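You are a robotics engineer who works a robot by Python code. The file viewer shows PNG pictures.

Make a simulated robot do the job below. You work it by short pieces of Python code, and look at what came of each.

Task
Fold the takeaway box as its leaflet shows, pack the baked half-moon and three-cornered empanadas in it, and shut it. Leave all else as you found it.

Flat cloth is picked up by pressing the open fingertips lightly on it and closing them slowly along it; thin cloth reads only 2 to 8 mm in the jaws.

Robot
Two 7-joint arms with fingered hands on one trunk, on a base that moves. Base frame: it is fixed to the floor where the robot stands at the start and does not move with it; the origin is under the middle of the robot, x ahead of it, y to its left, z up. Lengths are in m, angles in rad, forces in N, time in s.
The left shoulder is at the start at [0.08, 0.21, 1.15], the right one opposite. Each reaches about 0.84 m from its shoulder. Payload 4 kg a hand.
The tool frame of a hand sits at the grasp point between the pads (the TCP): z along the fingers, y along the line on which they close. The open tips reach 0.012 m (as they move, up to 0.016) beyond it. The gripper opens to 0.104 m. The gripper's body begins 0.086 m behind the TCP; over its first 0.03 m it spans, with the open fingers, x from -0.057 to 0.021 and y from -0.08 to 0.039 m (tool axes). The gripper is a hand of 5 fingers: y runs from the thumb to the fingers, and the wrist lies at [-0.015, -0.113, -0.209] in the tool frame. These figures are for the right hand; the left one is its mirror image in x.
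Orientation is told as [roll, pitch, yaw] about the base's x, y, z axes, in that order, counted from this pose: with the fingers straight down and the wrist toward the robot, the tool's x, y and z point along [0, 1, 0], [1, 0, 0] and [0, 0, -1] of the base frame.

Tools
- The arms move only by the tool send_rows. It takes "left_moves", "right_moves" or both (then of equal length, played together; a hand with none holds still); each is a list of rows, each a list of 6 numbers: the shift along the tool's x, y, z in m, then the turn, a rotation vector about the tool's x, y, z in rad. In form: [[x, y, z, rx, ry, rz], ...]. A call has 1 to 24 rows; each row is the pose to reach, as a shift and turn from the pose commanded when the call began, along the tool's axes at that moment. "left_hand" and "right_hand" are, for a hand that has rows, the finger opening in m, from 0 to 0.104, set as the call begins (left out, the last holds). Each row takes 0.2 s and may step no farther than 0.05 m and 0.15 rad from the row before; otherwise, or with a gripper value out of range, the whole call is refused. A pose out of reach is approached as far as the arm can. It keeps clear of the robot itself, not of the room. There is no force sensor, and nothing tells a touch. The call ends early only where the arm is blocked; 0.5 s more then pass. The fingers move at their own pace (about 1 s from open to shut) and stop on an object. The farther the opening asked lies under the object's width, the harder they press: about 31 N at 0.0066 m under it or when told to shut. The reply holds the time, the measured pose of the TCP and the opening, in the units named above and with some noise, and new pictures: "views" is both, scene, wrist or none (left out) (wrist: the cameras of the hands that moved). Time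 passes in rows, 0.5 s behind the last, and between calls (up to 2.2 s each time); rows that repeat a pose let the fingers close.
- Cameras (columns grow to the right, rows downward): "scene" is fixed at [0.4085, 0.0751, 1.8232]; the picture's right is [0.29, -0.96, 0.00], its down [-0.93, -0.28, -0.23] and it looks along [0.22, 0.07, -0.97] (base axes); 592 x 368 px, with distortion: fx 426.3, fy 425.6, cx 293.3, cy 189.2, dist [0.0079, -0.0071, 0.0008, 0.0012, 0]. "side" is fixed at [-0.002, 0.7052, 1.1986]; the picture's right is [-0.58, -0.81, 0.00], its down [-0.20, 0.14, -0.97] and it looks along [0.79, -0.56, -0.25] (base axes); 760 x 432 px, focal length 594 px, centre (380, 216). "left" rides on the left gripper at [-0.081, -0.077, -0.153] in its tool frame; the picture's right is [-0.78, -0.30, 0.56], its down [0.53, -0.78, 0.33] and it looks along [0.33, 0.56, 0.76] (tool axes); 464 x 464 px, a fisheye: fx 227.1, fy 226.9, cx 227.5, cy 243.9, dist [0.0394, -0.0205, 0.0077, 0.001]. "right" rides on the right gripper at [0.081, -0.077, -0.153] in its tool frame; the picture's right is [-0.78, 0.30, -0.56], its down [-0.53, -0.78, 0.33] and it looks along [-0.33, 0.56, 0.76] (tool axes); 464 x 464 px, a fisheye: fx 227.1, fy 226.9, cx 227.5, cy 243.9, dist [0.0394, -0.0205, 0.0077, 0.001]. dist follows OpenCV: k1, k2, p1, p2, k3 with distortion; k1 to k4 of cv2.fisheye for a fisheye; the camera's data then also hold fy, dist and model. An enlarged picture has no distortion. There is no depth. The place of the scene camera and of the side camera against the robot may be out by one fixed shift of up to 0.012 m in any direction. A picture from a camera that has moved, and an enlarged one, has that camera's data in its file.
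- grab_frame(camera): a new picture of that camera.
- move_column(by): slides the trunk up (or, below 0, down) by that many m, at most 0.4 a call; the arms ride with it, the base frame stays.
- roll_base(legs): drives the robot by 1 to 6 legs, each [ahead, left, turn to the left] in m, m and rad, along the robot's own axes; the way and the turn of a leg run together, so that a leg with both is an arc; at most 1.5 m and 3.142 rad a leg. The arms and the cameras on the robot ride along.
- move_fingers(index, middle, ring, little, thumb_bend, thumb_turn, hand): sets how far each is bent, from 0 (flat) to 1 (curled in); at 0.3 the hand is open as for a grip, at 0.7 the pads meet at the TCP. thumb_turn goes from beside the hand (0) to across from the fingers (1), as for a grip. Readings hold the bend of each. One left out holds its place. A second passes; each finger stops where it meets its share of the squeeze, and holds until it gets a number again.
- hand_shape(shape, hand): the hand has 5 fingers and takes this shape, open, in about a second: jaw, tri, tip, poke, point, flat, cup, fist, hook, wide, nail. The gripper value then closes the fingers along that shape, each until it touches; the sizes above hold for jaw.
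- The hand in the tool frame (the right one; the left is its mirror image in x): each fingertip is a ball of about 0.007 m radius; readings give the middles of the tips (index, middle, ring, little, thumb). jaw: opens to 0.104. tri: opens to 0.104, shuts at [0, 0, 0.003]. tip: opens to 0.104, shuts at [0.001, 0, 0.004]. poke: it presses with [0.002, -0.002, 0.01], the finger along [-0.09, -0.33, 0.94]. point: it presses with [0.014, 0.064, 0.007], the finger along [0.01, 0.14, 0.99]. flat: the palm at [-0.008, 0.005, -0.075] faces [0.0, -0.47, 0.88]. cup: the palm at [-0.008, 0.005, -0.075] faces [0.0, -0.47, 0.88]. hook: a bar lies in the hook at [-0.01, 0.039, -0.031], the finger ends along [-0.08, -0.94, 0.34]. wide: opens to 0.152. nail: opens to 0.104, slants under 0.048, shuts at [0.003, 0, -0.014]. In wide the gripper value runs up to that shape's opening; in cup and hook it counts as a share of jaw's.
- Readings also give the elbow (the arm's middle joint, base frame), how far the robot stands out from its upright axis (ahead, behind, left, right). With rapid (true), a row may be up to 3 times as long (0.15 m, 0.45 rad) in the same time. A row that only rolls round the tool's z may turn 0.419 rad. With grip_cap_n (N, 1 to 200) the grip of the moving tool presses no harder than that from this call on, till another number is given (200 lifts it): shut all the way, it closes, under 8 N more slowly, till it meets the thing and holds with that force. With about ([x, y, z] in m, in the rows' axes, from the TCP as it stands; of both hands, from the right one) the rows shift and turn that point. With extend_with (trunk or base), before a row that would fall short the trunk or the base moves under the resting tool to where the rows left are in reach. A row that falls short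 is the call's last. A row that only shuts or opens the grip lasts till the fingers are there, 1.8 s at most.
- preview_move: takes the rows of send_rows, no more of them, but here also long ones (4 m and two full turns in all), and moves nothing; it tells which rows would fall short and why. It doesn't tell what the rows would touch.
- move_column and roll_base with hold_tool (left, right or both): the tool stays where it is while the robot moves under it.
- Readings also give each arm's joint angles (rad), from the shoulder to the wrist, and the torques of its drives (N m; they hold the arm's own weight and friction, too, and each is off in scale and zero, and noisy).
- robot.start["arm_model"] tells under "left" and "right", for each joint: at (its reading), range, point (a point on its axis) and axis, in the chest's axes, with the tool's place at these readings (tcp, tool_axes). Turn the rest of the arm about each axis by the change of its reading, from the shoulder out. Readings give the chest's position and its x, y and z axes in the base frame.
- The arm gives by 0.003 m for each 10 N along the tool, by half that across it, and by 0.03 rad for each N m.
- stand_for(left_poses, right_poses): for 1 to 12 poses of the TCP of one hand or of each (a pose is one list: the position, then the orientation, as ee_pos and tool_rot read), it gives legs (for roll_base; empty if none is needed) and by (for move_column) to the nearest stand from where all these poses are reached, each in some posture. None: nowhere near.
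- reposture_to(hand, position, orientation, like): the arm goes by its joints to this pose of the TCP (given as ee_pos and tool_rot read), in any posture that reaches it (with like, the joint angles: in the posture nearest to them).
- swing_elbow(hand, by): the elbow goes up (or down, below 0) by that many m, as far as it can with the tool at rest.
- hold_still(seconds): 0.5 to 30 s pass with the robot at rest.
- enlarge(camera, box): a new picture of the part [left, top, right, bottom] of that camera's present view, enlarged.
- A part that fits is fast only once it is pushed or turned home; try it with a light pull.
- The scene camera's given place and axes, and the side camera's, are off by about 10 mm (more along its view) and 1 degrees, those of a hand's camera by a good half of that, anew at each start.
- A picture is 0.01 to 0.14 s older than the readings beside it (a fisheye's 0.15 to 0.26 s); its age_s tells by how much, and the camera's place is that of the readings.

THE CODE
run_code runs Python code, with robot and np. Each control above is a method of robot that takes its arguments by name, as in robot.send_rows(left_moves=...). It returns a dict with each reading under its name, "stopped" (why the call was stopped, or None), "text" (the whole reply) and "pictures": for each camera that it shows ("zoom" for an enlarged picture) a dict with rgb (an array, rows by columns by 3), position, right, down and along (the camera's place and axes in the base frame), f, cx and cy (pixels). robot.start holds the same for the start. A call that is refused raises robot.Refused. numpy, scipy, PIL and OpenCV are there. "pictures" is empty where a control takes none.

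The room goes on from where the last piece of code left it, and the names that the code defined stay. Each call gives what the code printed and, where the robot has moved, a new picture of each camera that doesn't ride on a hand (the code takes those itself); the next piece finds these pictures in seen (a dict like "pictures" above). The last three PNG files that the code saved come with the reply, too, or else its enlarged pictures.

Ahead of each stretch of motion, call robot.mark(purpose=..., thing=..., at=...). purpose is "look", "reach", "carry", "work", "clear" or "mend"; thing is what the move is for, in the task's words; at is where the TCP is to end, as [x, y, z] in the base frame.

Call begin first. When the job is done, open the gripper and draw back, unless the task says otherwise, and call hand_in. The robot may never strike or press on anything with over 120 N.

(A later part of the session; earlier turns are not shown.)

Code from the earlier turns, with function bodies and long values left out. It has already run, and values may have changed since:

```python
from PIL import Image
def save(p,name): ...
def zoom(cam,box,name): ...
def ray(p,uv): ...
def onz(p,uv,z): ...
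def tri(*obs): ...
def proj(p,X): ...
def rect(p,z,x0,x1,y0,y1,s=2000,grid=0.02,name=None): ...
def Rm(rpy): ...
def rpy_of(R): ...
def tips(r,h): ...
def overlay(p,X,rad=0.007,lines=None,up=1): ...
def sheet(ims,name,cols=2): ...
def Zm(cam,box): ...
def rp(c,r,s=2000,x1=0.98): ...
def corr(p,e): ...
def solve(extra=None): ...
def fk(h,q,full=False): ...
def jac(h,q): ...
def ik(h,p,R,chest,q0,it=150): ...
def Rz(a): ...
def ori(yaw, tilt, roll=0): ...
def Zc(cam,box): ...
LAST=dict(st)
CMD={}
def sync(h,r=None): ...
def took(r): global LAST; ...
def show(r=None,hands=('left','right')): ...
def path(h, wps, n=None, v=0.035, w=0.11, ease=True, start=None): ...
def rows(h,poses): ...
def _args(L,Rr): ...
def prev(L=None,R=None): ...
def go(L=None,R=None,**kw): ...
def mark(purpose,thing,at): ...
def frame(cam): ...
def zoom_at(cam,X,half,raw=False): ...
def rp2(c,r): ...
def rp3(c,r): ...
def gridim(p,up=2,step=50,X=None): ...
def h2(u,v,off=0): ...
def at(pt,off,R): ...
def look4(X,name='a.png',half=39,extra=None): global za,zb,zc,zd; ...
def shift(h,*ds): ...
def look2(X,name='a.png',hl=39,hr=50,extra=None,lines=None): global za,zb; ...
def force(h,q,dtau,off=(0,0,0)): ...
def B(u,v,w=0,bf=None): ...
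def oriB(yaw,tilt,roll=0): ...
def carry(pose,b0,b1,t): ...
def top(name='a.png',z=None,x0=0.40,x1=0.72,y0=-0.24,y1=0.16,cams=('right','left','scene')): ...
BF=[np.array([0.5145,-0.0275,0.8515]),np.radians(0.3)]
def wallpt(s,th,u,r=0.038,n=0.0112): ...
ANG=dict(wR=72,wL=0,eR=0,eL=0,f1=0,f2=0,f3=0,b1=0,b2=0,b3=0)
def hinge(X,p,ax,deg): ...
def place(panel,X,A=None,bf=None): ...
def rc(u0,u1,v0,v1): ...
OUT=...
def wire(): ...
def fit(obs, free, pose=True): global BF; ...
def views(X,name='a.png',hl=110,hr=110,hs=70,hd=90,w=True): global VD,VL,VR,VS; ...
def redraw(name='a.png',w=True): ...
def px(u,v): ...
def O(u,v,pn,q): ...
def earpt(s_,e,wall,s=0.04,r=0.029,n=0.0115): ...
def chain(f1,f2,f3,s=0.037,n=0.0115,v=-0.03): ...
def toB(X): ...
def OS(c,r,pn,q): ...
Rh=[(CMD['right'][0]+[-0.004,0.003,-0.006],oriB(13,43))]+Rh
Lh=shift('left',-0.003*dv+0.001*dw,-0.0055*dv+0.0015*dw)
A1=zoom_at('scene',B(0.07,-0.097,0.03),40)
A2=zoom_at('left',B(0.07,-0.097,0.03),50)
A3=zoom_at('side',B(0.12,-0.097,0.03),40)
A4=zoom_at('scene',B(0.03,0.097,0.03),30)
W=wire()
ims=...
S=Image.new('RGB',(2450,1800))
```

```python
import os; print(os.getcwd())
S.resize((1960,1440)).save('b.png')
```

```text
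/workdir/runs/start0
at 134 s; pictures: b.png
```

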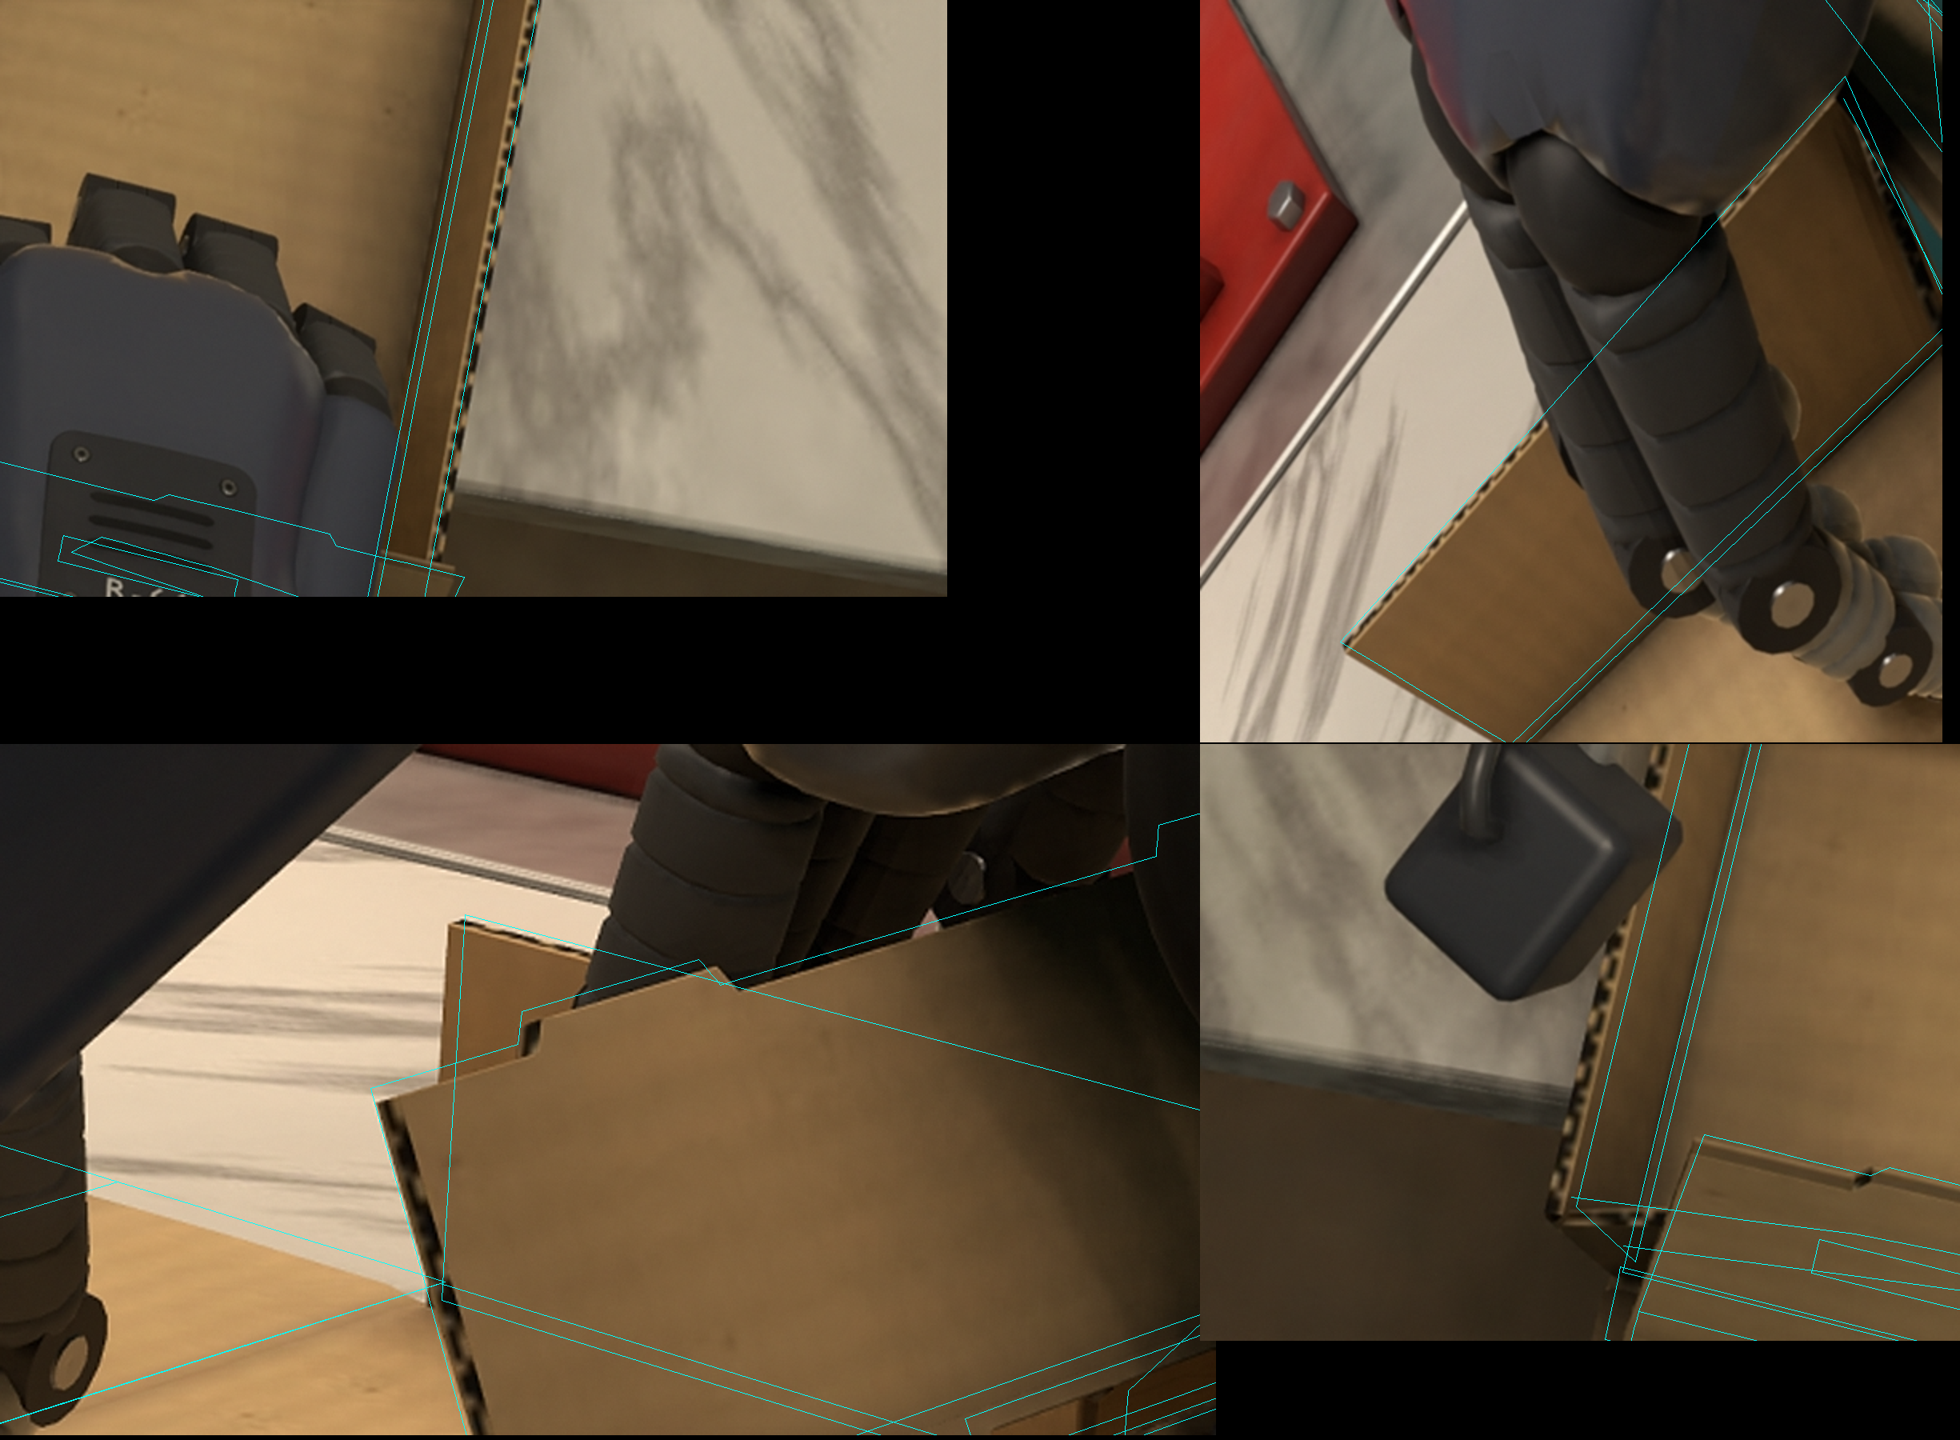

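```python
def q_(P,off,u,v): return (P,((u/0.8-off[0]+.5)/2-.5,(v/0.8-off[1]+.5)/2-.5))
o1,o2,o3,o4=(0,0),(1500,0),(0,930),(1500,930)
obs=[(*q_(A1,o1,452,566),'f3',(-0.105,-0.0915,0)),(*q_(A3,o3,449,925),'wR',(0.14,-0.146,0)),(*q_(A3,o3,375,1103),'f3',(-0.105,0.0915,0)),
(*q_(A4,o4,1563,1214),'wL',(0.002,0.146,0)),(*q_(A4,o4,1697,1140),'f3',(-0.105,0.0915,0)),(*q_(A2,o2,1347,654),'wR',(0.14,-0.146,0)),(*q_(A2,o2,1838,100),'wR',(0.002,-0.146,0)),
O(1203,1203,'f1',(-0.0495,0.097,-0.003)),O(1160,1319,'f1',(-0.001,0.097,-0.003)),O(1517,1090,'f1',(-0.0495,-0.097,-0.003)),O(68,1127,'f1',(-0.0495,0.097,-0.003)),O(1145,1192,'wL',(0.002,0.146,-0.003))]
fit(obs,['f1','f2','wR','wL'])
print(toB(tips(LAST,'right')).round(4)); print(toB(tips(LAST,'left')).round(4))
TT=np.array([-0.0012,-0.0289,0.0034])
for tl,wt in ((46,0.044),(52,0.044),(56,0.04)):
    P=path('right',[at(B(-0.012,-0.02,0.034),TT,oriB(0,15)),at(B(-0.0105,-0.02,wt),TT,oriB(0,tl))])
    print(tl,len(P)); prev(None,P)
```

```text
BF [ 0.5254 -0.0293  0.8515] 3.51 {'f1': np.float64(72.2), 'f2': np.float64(44.2), 'wR': np.float64(90.0), 'wL': np.float64(79.1)} res mm [0.9 1.  1.  1.1 0.7 1.  2.1 0.9 0.6 0.9 0.8 1.9]
[[ 0.0365 -0.011   0.0289]
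 [ 0.0364 -0.0275  0.0284]
 [ 0.0394 -0.0442  0.0328]
 [ 0.0408 -0.0603  0.0458]
 [-0.0184 -0.0186  0.0277]]
[[0.109  0.0523 0.009 ]
 [0.1183 0.0757 0.0506]
 [0.1336 0.0778 0.0598]
 [0.1458 0.0769 0.0659]
 [0.1067 0.1103 0.0264]]
46 8
every row is in reach
right fingertips at the last pose, as now bent (base frame): [[0.555, -0.039, 0.935], [0.556, -0.056, 0.935], [0.554, -0.072, 0.939], [0.548, -0.088, 0.949], [0.515, -0.047, 0.895]]
52 9
every row is in reach
right fingertips at the last pose, as now bent (base frame): [[0.55, -0.039, 0.939], [0.551, -0.056, 0.939], [0.55, -0.072, 0.943], [0.543, -0.089, 0.952], [0.515, -0.047, 0.895]]
56 10
every row is in reach
right fingertips at the last pose, as now bent (base frame): [[0.547, -0.039, 0.938], [0.548, -0.056, 0.938], [0.546, -0.073, 0.941], [0.539, -0.089, 0.949], [0.515, -0.047, 0.891]]
at 134 s; pictures: scene, side
```

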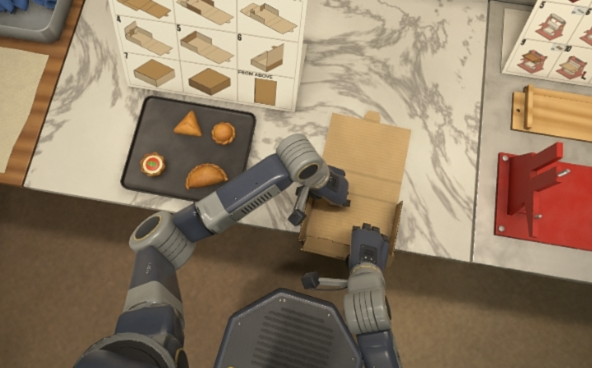

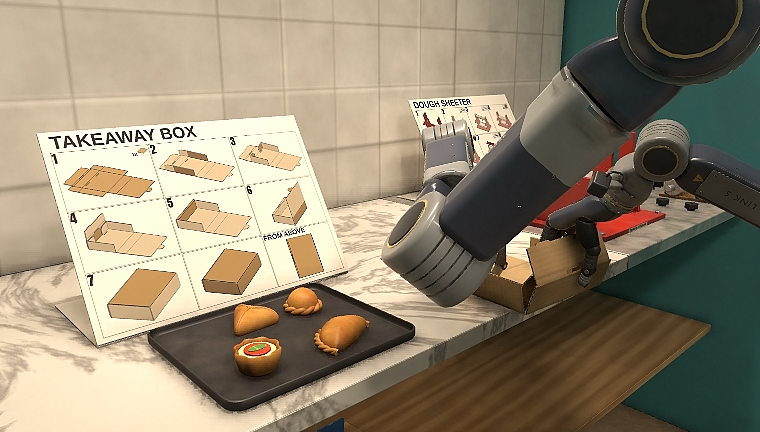

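```python
P=path('right',[at(B(-0.0125,-0.02,0.032),TT,oriB(0,14)),at(B(-0.0100,-0.02,0.040),TT,oriB(0,56))])
mark('mend','takeaway box: fingers back onto the inner wall',P[-1][0])
took(robot.move_fingers(index=0.25,middle=0.25,ring=0.25,little=0.25,hand='right'))
print(LAST['text'][-900:])
L=shift('left',-0.002*(Rz(BF[1])@[0,1,0]))
r=go(L,P,left_hand=0.042)
show()
print(toB(tips(LAST,'right')).round(4)); print(toB(tips(LAST,'left')).round(4))
ANG.update(f1=90,f2=45,wL=88)
views(B(0.015,-0.02,0.05))
```

```text
785, -1.154, 1.419, 0.967, -1.48, -0.747]
left_joint torques: [-2.59, 5.37, -0.53, 1.87, 0.15, 0.54, -0.07]
left_elbow: [0.4275, 0.3146, 1.0223]
right_ee_pos: [0.5368, -0.0462, 0.8836]
right_tool_rot: [-0.005, -0.036, 0.067]
right_width: 0.0716
right_shape: fingers
right_bend: [0.33, 0.3, 0.31, 0.37, 0.48, 1.0]
right_fingertips: [[0.0065, 0.0557, 0.0025], [-0.0111, 0.0593, 0.0051], [-0.0279, 0.0586, -0.0013], [-0.0433, 0.0527, -0.0184], [0.0003, -0.0299, 0.0034]]
right_joint angles: [0.021, -0.106, -0.681, 2.103, 2.717, 1.428, -2.637]
right_joint torques: [0.16, 3.2, 0.03, 5.89, -0.66, -1.03, -0.07]
right_elbow: [0.2026, -0.2205, 0.9402]
trunk travel left (down, up): [-0.612, 0.228]
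robot x, y, heading: [0.1672, 0.0004, 0.001]
stands out: [0.526, 0.27, 0.392, 0.293]
chest position: [0.1698, 0.0009, 1.2376]
chest axes: [[1.0, 0.0024, -0.0004], [-0.0024, 1.0, -0.001], [0.0004, 0.001, 1.0]]
left pos [0.6298 0.0584 0.8533] dev mm [2.  0.5 4.7] drot [-0.01  -0.002  0.002] w 0.0355 nail
   q [0.435, 0.785, -1.157, 1.414, 0.96, -1.477, -0.738] tau [-1.91, 6.71, 0.25, 3.02, 0.54, 0.13, -0.05] elbow [0.4291, 0.3169, 1.0196]
   tips [[-0.0021, 0.023, -0.0149], [0.0091, -0.0036, -0.0494], [0.025, -0.0069, -0.0568], [0.0356, -0.0082, -0.063], [-0.0014, -0.0262, -0.0147]] bend [0.7, 0.94, 0.96, 0.97, 0.46, 1.0]
right pos [ 0.529  -0.0453  0.9162] dev mm [-0.9  2.6 -1.2] drot [-0.002 -0.001  0.003] w 0.0812 fingers
   q [-0.367, -0.59, -0.428, 1.848, 0.981, 0.791, -1.143] tau [0.7, 0.48, -0.57, 7.61, -1.17, 0.93, -0.09] elbow [0.0804, -0.283, 0.9962]
   tips [[0.0064, 0.0635, 0.0004], [-0.011, 0.0675, 0.0033], [-0.0278, 0.066, -0.0017], [-0.0433, 0.0527, -0.0184], [-0.0002, -0.0315, 0.0031]] bend [0.26, 0.25, 0.25, 0.36, 0.53, 0.99]
chest [0.1709, 0.0002, 1.2378] t 137.4
[[ 0.0384 -0.0096  0.1171]
 [ 0.0431 -0.027   0.1189]
 [ 0.0382 -0.0438  0.1204]
 [ 0.0169 -0.0593  0.1188]
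 [-0.0124 -0.0165  0.0368]]
[[0.1084 0.0548 0.0096]
 [0.119  0.0709 0.0502]
 [0.1349 0.0726 0.0583]
 [0.1455 0.0725 0.0646]
 [0.1074 0.102  0.0233]]
at 137 s; pictures: scene, side, a.png
```

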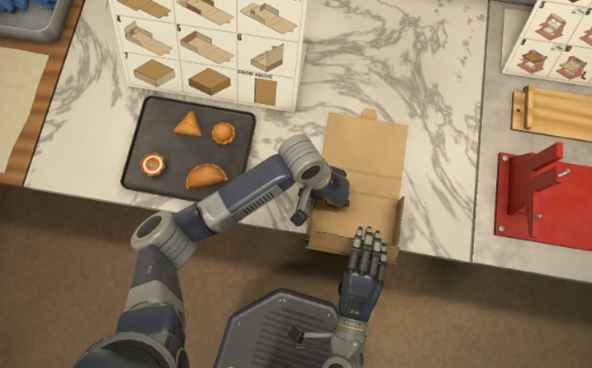

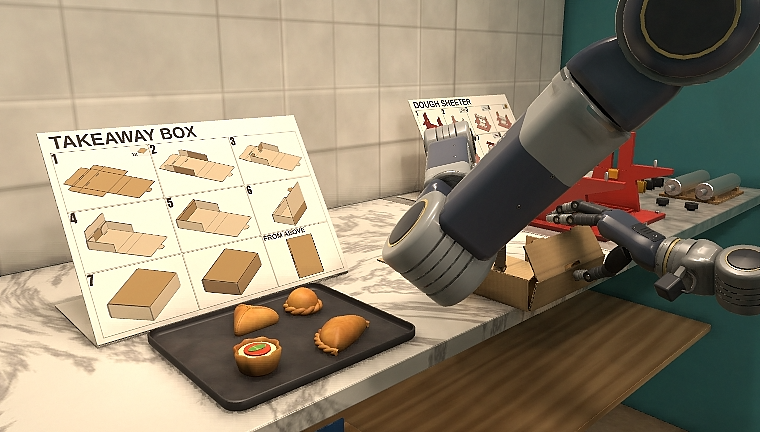

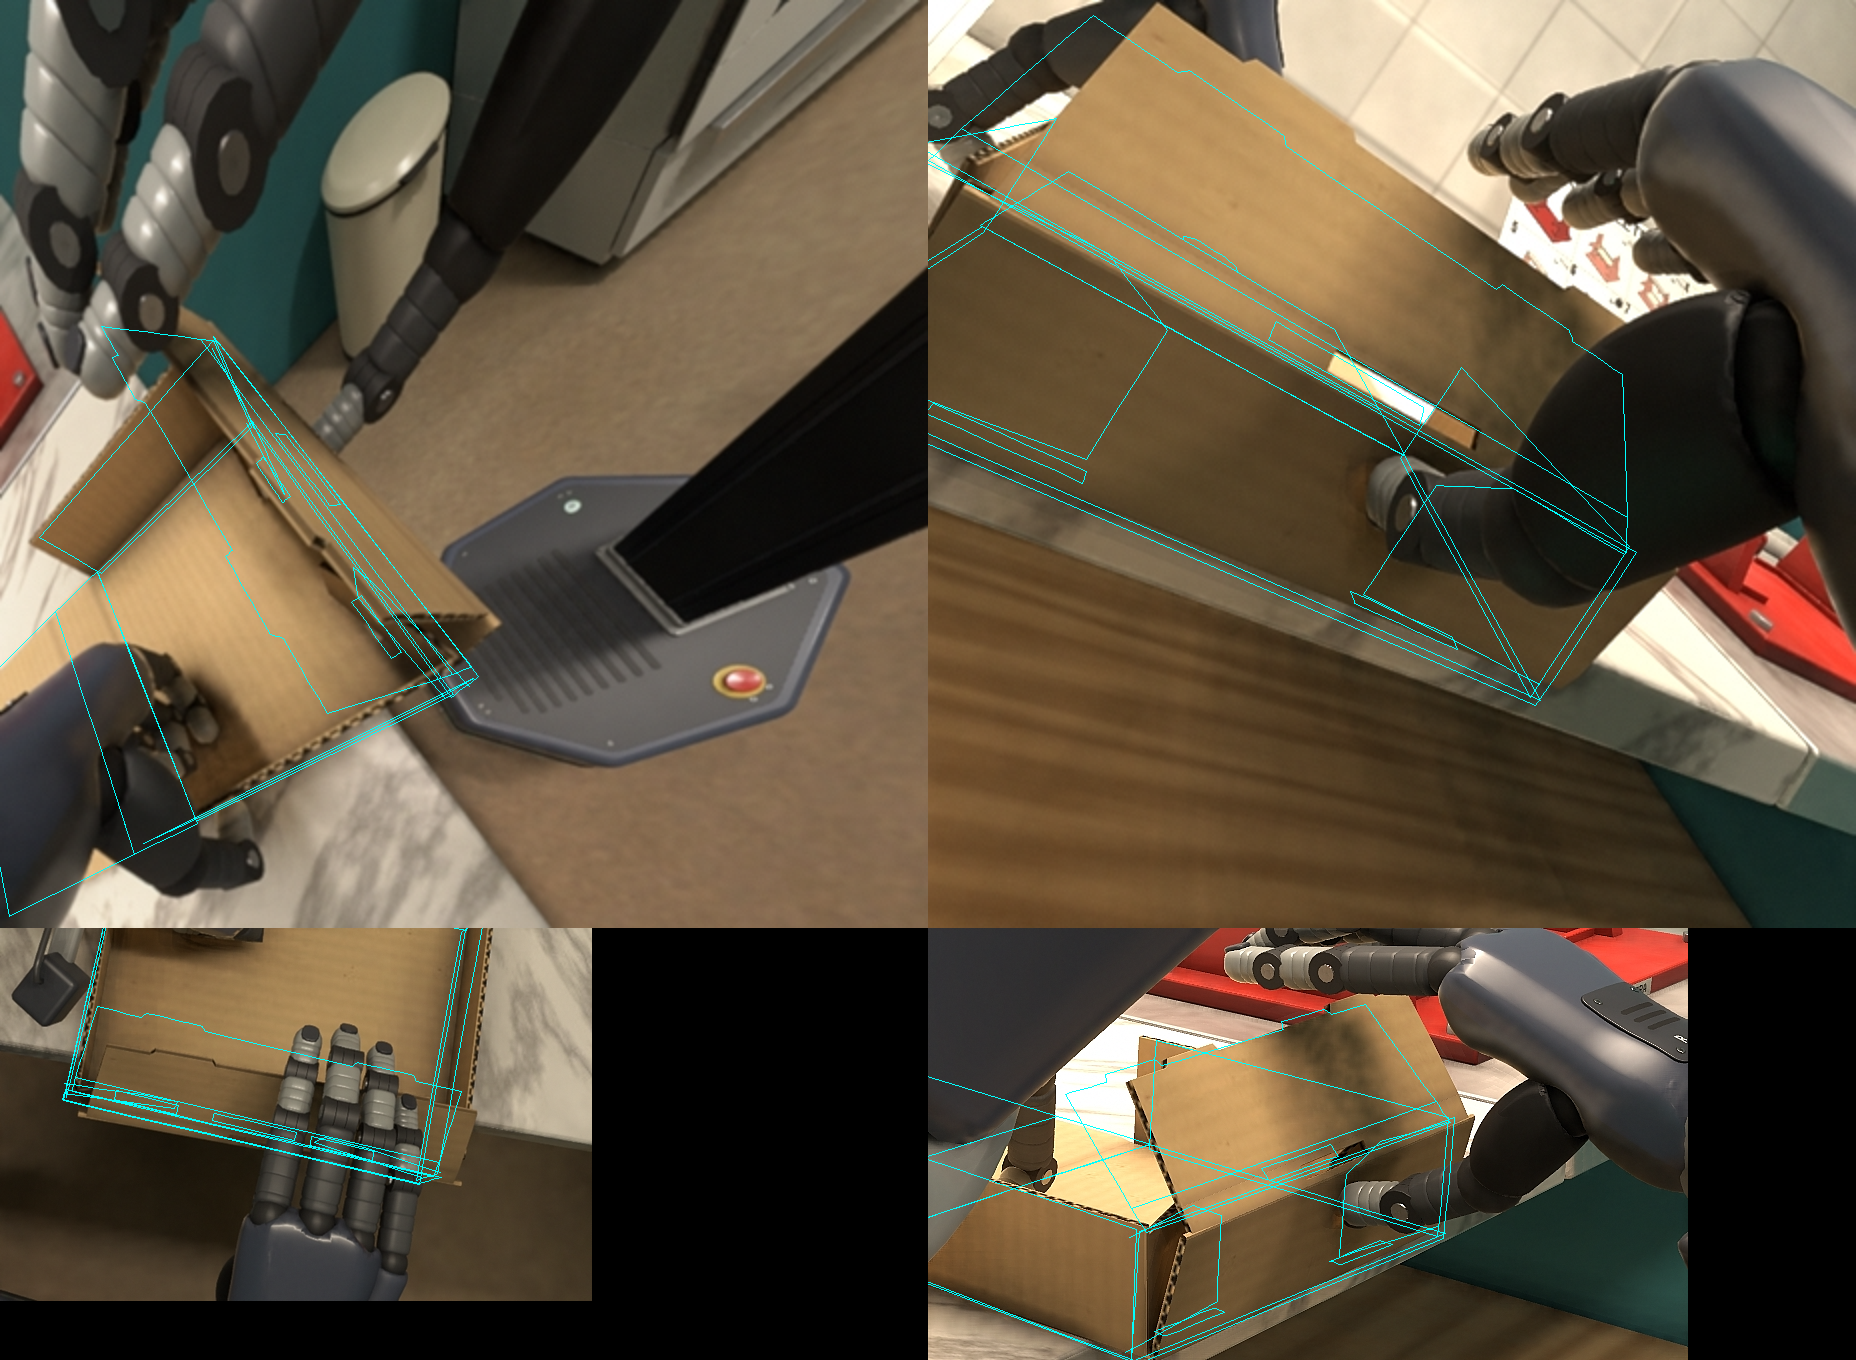

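```python
ANG.update(f1=78,f2=44,wL=90)
obs=[O(1187,1236,'f1',(-0.0495,0.097,-0.003)),O(1128,1082,'f3',(-0.105,0.0915,0)),O(1474,1116,'f1',(-0.0495,-0.097,-0.003)),O(79,1116,'f1',(-0.0495,0.097,-0.003)),O(461,1185,'f1',(-0.0495,-0.097,-0.003)),
O(499,627,'f1',(-0.0495,0.097,-0.003)),O(382,622,'f3',(-0.105,0.0915,0)),O(31,541,'wR',(0.14,-0.146,0)),O(1139,1037,'wR',(0.14,-0.146,0)),O(1158,4,'f3',(-0.105,0.0915,-0.003)),O(1556,691,'f1',(-0.001,-0.097,-0.003)),O(1143,1225,'wL',(0.002,0.146,-0.003)),O(84,1085,'wL',(0.002,0.146,-0.003)),O(106,1046,'f3',(-0.105,0.0915,0))]
fit(obs,['f1','f2','wR','wL'])
print(toB(tips(LAST,'right')).round(4)); print(toB(tips(LAST,'left')).round(4))
redraw()
print(LAST['text'])
```

```text
BF [ 0.5321 -0.0392  0.8515] 5.97 {'f1': np.float64(78.2), 'f2': np.float64(41.8), 'wR': np.float64(91.0), 'wL': np.float64(88.5)} res mm [0.3 0.9 0.7 1.7 1.5 1.7 0.5 2.5 1.6 2.6 1.7 1.3 1.3 1.3]
[[ 0.0323 -0.0007  0.1171]
 [ 0.0362 -0.0183  0.1189]
 [ 0.0306 -0.0349  0.1204]
 [ 0.0087 -0.0495  0.1188]
 [-0.0188 -0.0054  0.0368]]
[[0.105  0.0606 0.0096]
 [0.1163 0.0763 0.0502]
 [0.1322 0.0772 0.0583]
 [0.1428 0.0767 0.0646]
 [0.106  0.1078 0.0233]]
clock: 137.4
left_ee_pos: [0.6298, 0.0584, 0.8533]
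left_tool_rot: [0.001, 0.287, -1.473]
left_width: 0.0355
left_shape: nail
left_bend: [0.7, 0.94, 0.96, 0.97, 0.46, 1.0]
left_fingertips: [[-0.0021, 0.023, -0.0149], [0.0091, -0.0036, -0.0494], [0.025, -0.0069, -0.0568], [0.0356, -0.0082, -0.063], [-0.0014, -0.0262, -0.0147]]
left_joint angles: [0.435, 0.785, -1.157, 1.414, 0.96, -1.477, -0.738]
left_joint torques: [-1.91, 6.71, 0.25, 3.02, 0.54, 0.13, -0.05]
left_elbow: [0.4291, 0.3169, 1.0196]
right_ee_pos: [0.529, -0.0453, 0.9162]
right_tool_rot: [-0.003, -0.978, 0.067]
right_width: 0.0812
right_shape: fingers
right_bend: [0.26, 0.25, 0.25, 0.36, 0.53, 0.99]
right_fingertips: [[0.0064, 0.0635, 0.0004], [-0.011, 0.0675, 0.0033], [-0.0278, 0.066, -0.0017], [-0.0433, 0.0527, -0.0184], [-0.0002, -0.0315, 0.0031]]
right_joint angles: [-0.367, -0.59, -0.428, 1.848, 0.981, 0.791, -1.143]
right_joint torques: [0.7, 0.48, -0.57, 7.61, -1.17, 0.93, -0.09]
right_elbow: [0.0804, -0.283, 0.9962]
left joints allow a turn about the tool's z of: [2.269, -1.745]
right joints allow a turn about the tool's z of: [1.92, -3.665]
trunk travel left (down, up): [-0.612, 0.228]
robot x, y, heading: [0.1672, 0.0004, 0.001]
stands out: [0.527, 0.27, 0.39, 0.352]
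chest position: [0.1709, 0.0002, 1.2378]
chest axes: [[1.0, 0.0023, -0.0008], [-0.0023, 1.0, -0.0004], [0.0008, 0.0004, 1.0]]
at 137 s; pictures: a.png
```

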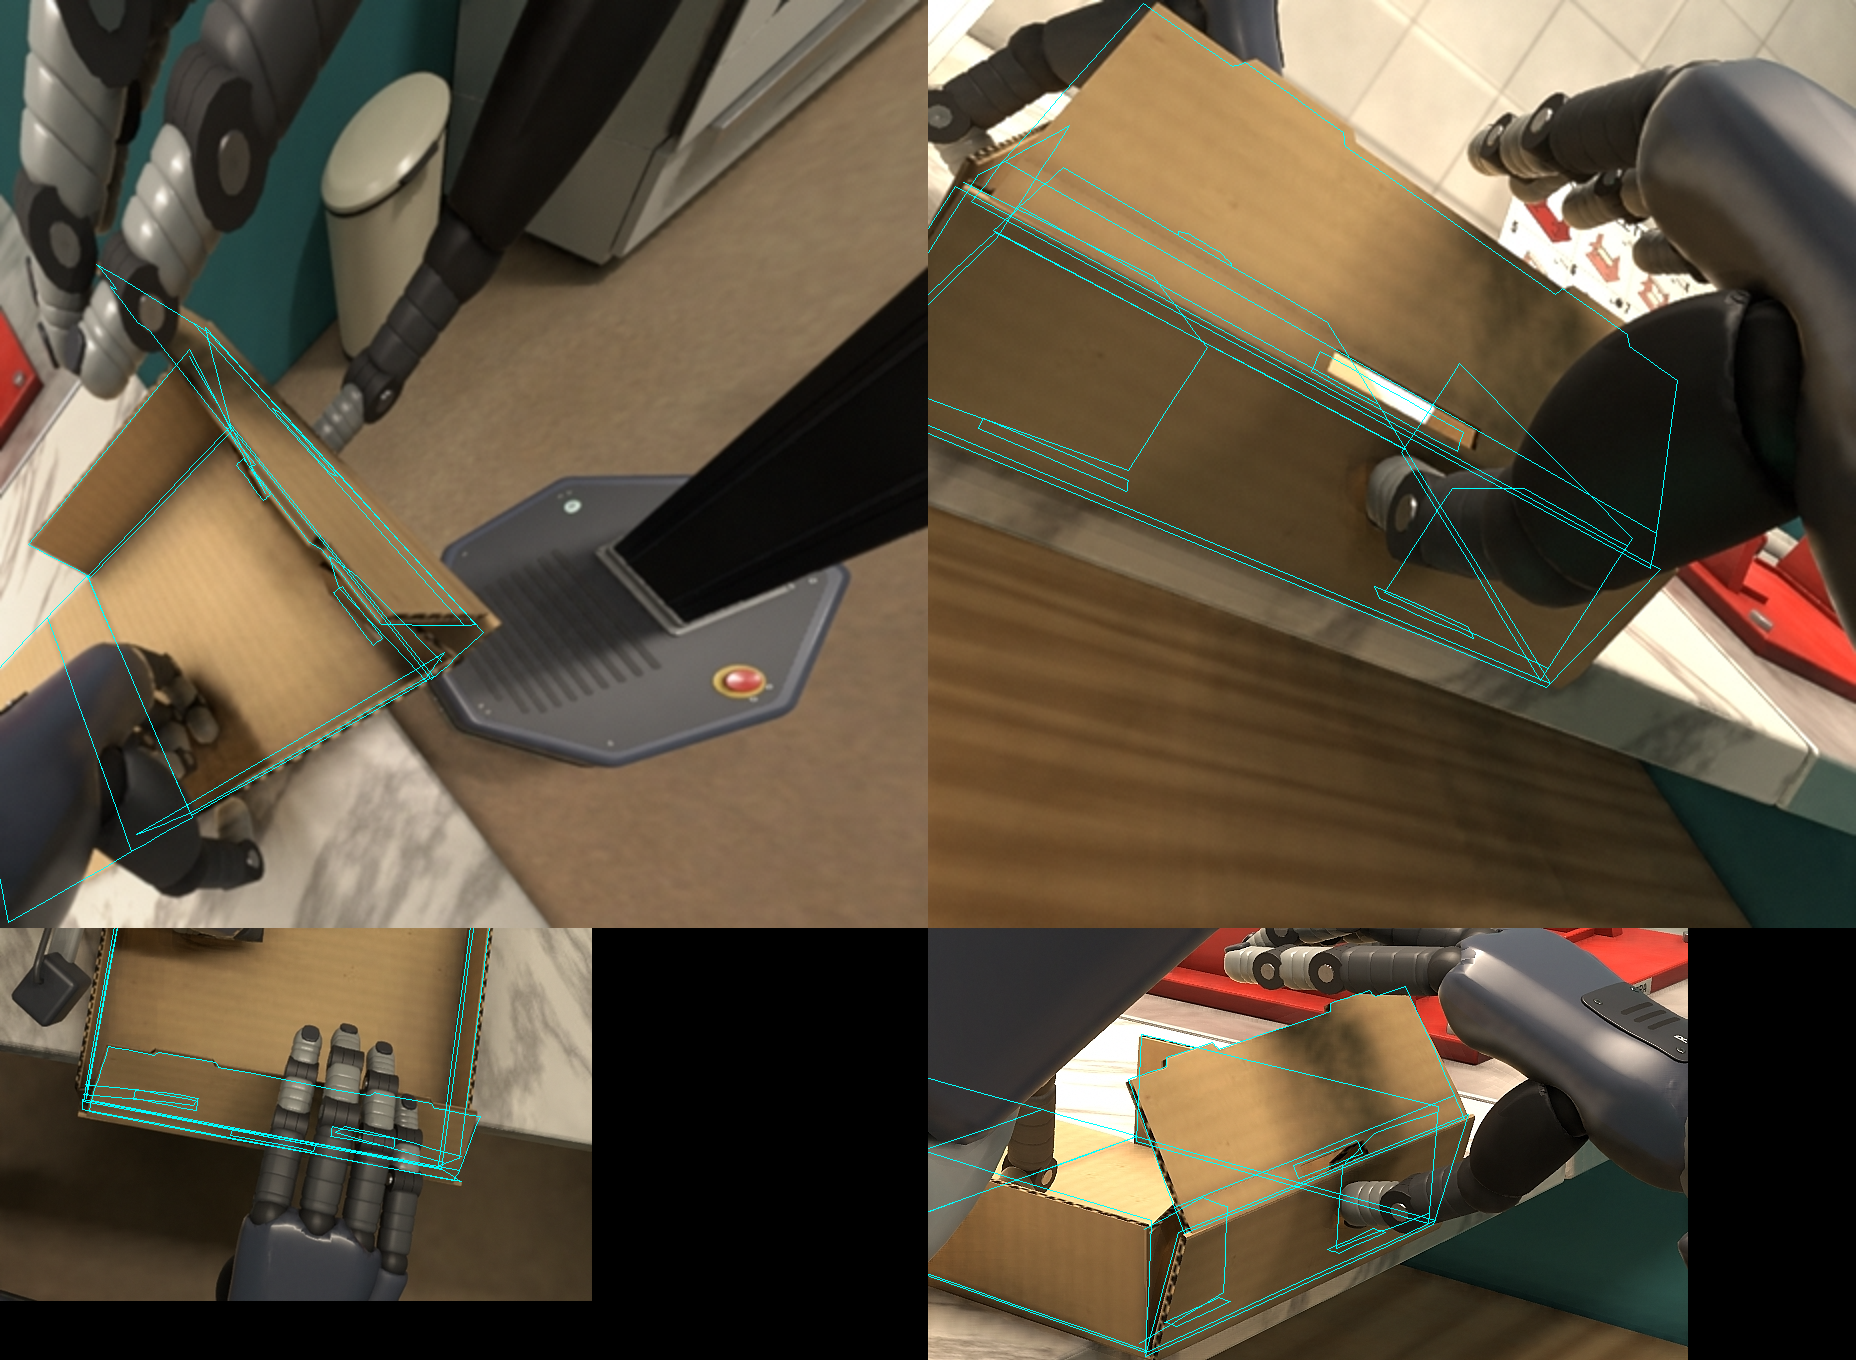

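```python
TT=np.array([-0.0002,-0.0310,0.0031])
tp=lambda u,v,w,t: at(B(u,v,w),TT,oriB(0,t))
p0=CMD['right']
P=[p0]+path('right',[tp(-0.0088,0.006,0.0435,58)],n=3)
L=shift('left',[0,0,-0.004],[0,0,-0.0055])
mark('work','takeaway box: front wall upright',P[-1][0])
r=go(L,P)
show()
print(toB(tips(LAST,'right')).round(4)); print(toB(tips(LAST,'left')).round(4))
ANG.update(f1=90,f2=42)
views(B(0.015,-0.01,0.05))
```

```text
left pos [0.6309 0.0587 0.8512] dev mm [3.1 0.8 8.1] drot [-0.022 -0.006  0.004] w 0.0354 nail
   q [0.44, 0.778, -1.154, 1.412, 0.96, -1.463, -0.749] tau [-2.26, 3.87, -2.04, 1.33, 0.09, -0.3, -0.09] elbow [0.4277, 0.3099, 1.0182]
   tips [[-0.002, 0.0216, -0.0161], [0.0091, -0.0036, -0.0494], [0.025, -0.0069, -0.0568], [0.0356, -0.0082, -0.063], [-0.0014, -0.0262, -0.0147]] bend [0.71, 0.94, 0.96, 0.97, 0.46, 1.0]
right pos [ 0.5355 -0.0321  0.9237] dev mm [-0.9  0.4  0.8] drot [ 0.001  0.001 -0.002] w 0.0812 fingers
   q [-0.389, -0.55, -0.424, 1.833, 0.956, 0.777, -1.121] tau [-0.23, 0.79, -0.66, 6.85, -1.19, 0.46, 0.06] elbow [0.0954, -0.2817, 0.9932]
   tips [[0.007, 0.066, -0.0004], [-0.011, 0.0675, 0.0033], [-0.0278, 0.066, -0.0017], [-0.0433, 0.0527, -0.0184], [-0.0026, -0.0308, 0.0032]] bend [0.25, 0.25, 0.25, 0.36, 0.47, 1.0]
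chest [0.1707, 0.0003, 1.2374] t 138.7
[[ 0.0388  0.0135  0.1283]
 [ 0.0427 -0.0045  0.1276]
 [ 0.0377 -0.0213  0.129 ]
 [ 0.0164 -0.0367  0.1266]
 [-0.0096  0.0041  0.0444]]
[[0.1063 0.0619 0.0093]
 [0.1173 0.0771 0.0483]
 [0.1332 0.0782 0.0563]
 [0.1437 0.0777 0.0627]
 [0.107  0.1083 0.0209]]
at 139 s; pictures: scene, side, a.png
```

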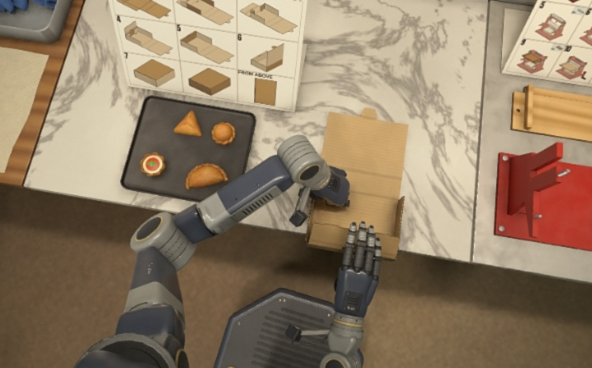

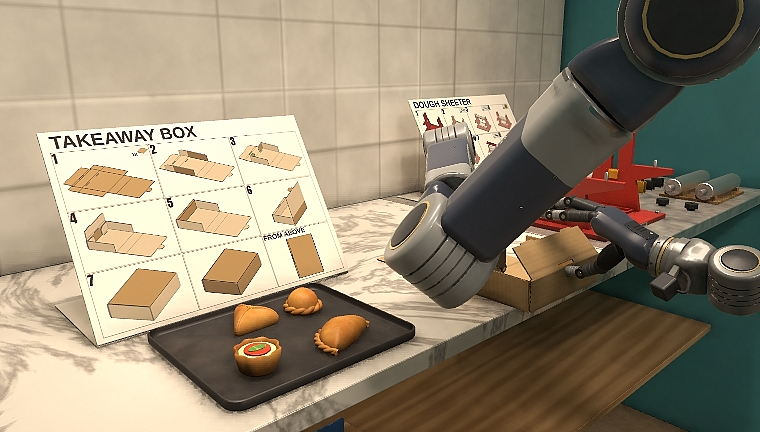

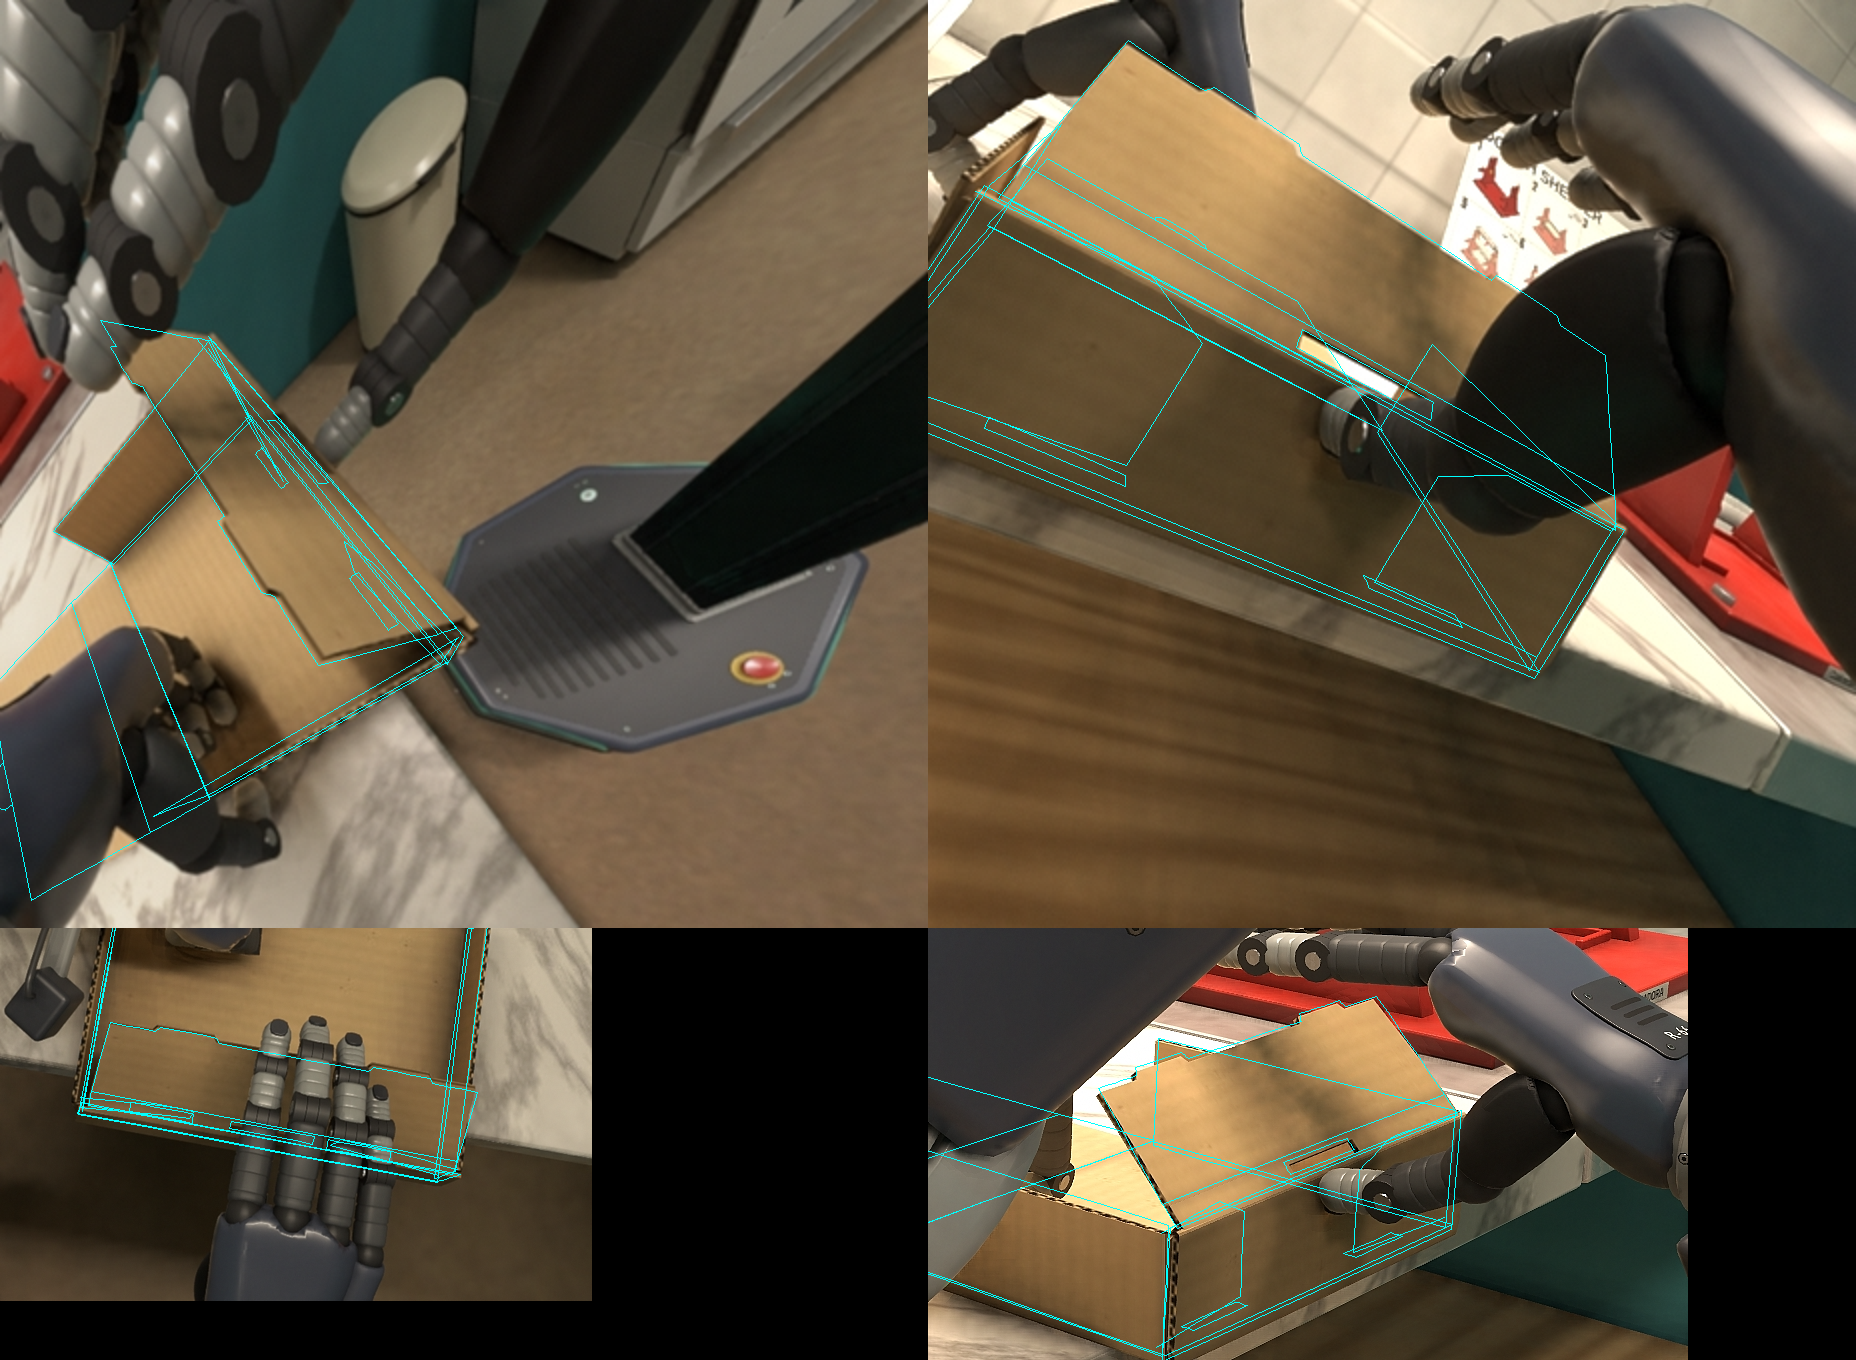

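```python
P=path('right',[tp(-0.0090,0.006,0.040,35),tp(-0.0092,0.006,0.034,15),tp(-0.0092,0.006,0.027,0)])
print(len(P)); pv=prev(None,P)
mark('work','takeaway box: inner wall over the ears',P[-1][0])
took(robot.move_fingers(index=0.6,middle=0.6,ring=0.6,little=0.52,hand='right'))
print(toB(tips(LAST,'right')).round(4),LAST['right_bend'])
if LAST['right_fingertips'][1][1]<0.03 and 'every row' in pv['text']:
    r=go(None,P)
show()
print(toB(tips(LAST,'right')).round(4)); print(toB(tips(LAST,'left')).round(4))
ANG.update(f1=90,f2=90,f3=45)
views(B(0.015,-0.0,0.035))
```

```text
11
every row is in reach
right fingertips at the last pose, as now bent (base frame): [[0.617, -0.016, 0.882], [0.621, -0.033, 0.879], [0.622, -0.05, 0.884], [0.61, -0.067, 0.9], [0.522, -0.035, 0.879]]
[[ 0.031   0.0133  0.1006]
 [ 0.0288 -0.0052  0.1007]
 [ 0.0249 -0.0229  0.0999]
 [ 0.0114 -0.0349  0.1068]
 [-0.0096  0.0041  0.0444]] [0.42, 0.46, 0.48, 0.52, 0.48, 1.0]
left pos [0.6309 0.0587 0.8513] dev mm [3.1 0.8 8.2] drot [-0.022 -0.006  0.004] w 0.0354 nail
   q [0.44, 0.778, -1.154, 1.412, 0.96, -1.463, -0.749] tau [-2.12, 4.17, -2.08, 1.39, 0.1, -0.28, -0.1] elbow [0.4277, 0.3099, 1.0182]
   tips [[-0.002, 0.0216, -0.0161], [0.0091, -0.0036, -0.0494], [0.025, -0.0069, -0.0568], [0.0356, -0.0082, -0.063], [-0.0014, -0.0262, -0.0147]] bend [0.71, 0.94, 0.96, 0.97, 0.46, 1.0]
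right pos [ 0.5355 -0.0321  0.9237] dev mm [-0.9  0.4  0.8] drot [ 0.001  0.001 -0.002] w 0.0551 fingers
   q [-0.389, -0.55, -0.424, 1.833, 0.956, 0.777, -1.121] tau [-0.11, 0.4, -0.86, 7.04, -1.13, 0.49, 0.0] elbow [0.0954, -0.2817, 0.9932]
   tips [[0.0067, 0.0383, 0.0077], [-0.0118, 0.0373, 0.0058], [-0.0295, 0.0346, 0.0029], [-0.0415, 0.0333, -0.0122], [-0.0026, -0.0308, 0.0032]] bend [0.42, 0.46, 0.48, 0.52, 0.48, 1.0]
chest [0.1707, 0.0004, 1.2374] t 139.9
[[ 0.031   0.0133  0.1006]
 [ 0.0288 -0.0052  0.1007]
 [ 0.0249 -0.0229  0.0999]
 [ 0.0114 -0.0349  0.1068]
 [-0.0096  0.0041  0.0444]]
[[0.1063 0.0619 0.0094]
 [0.1173 0.0771 0.0484]
 [0.1332 0.0782 0.0564]
 [0.1437 0.0777 0.0628]
 [0.107  0.1083 0.021 ]]
at 140 s; pictures: scene, side, a.png
```

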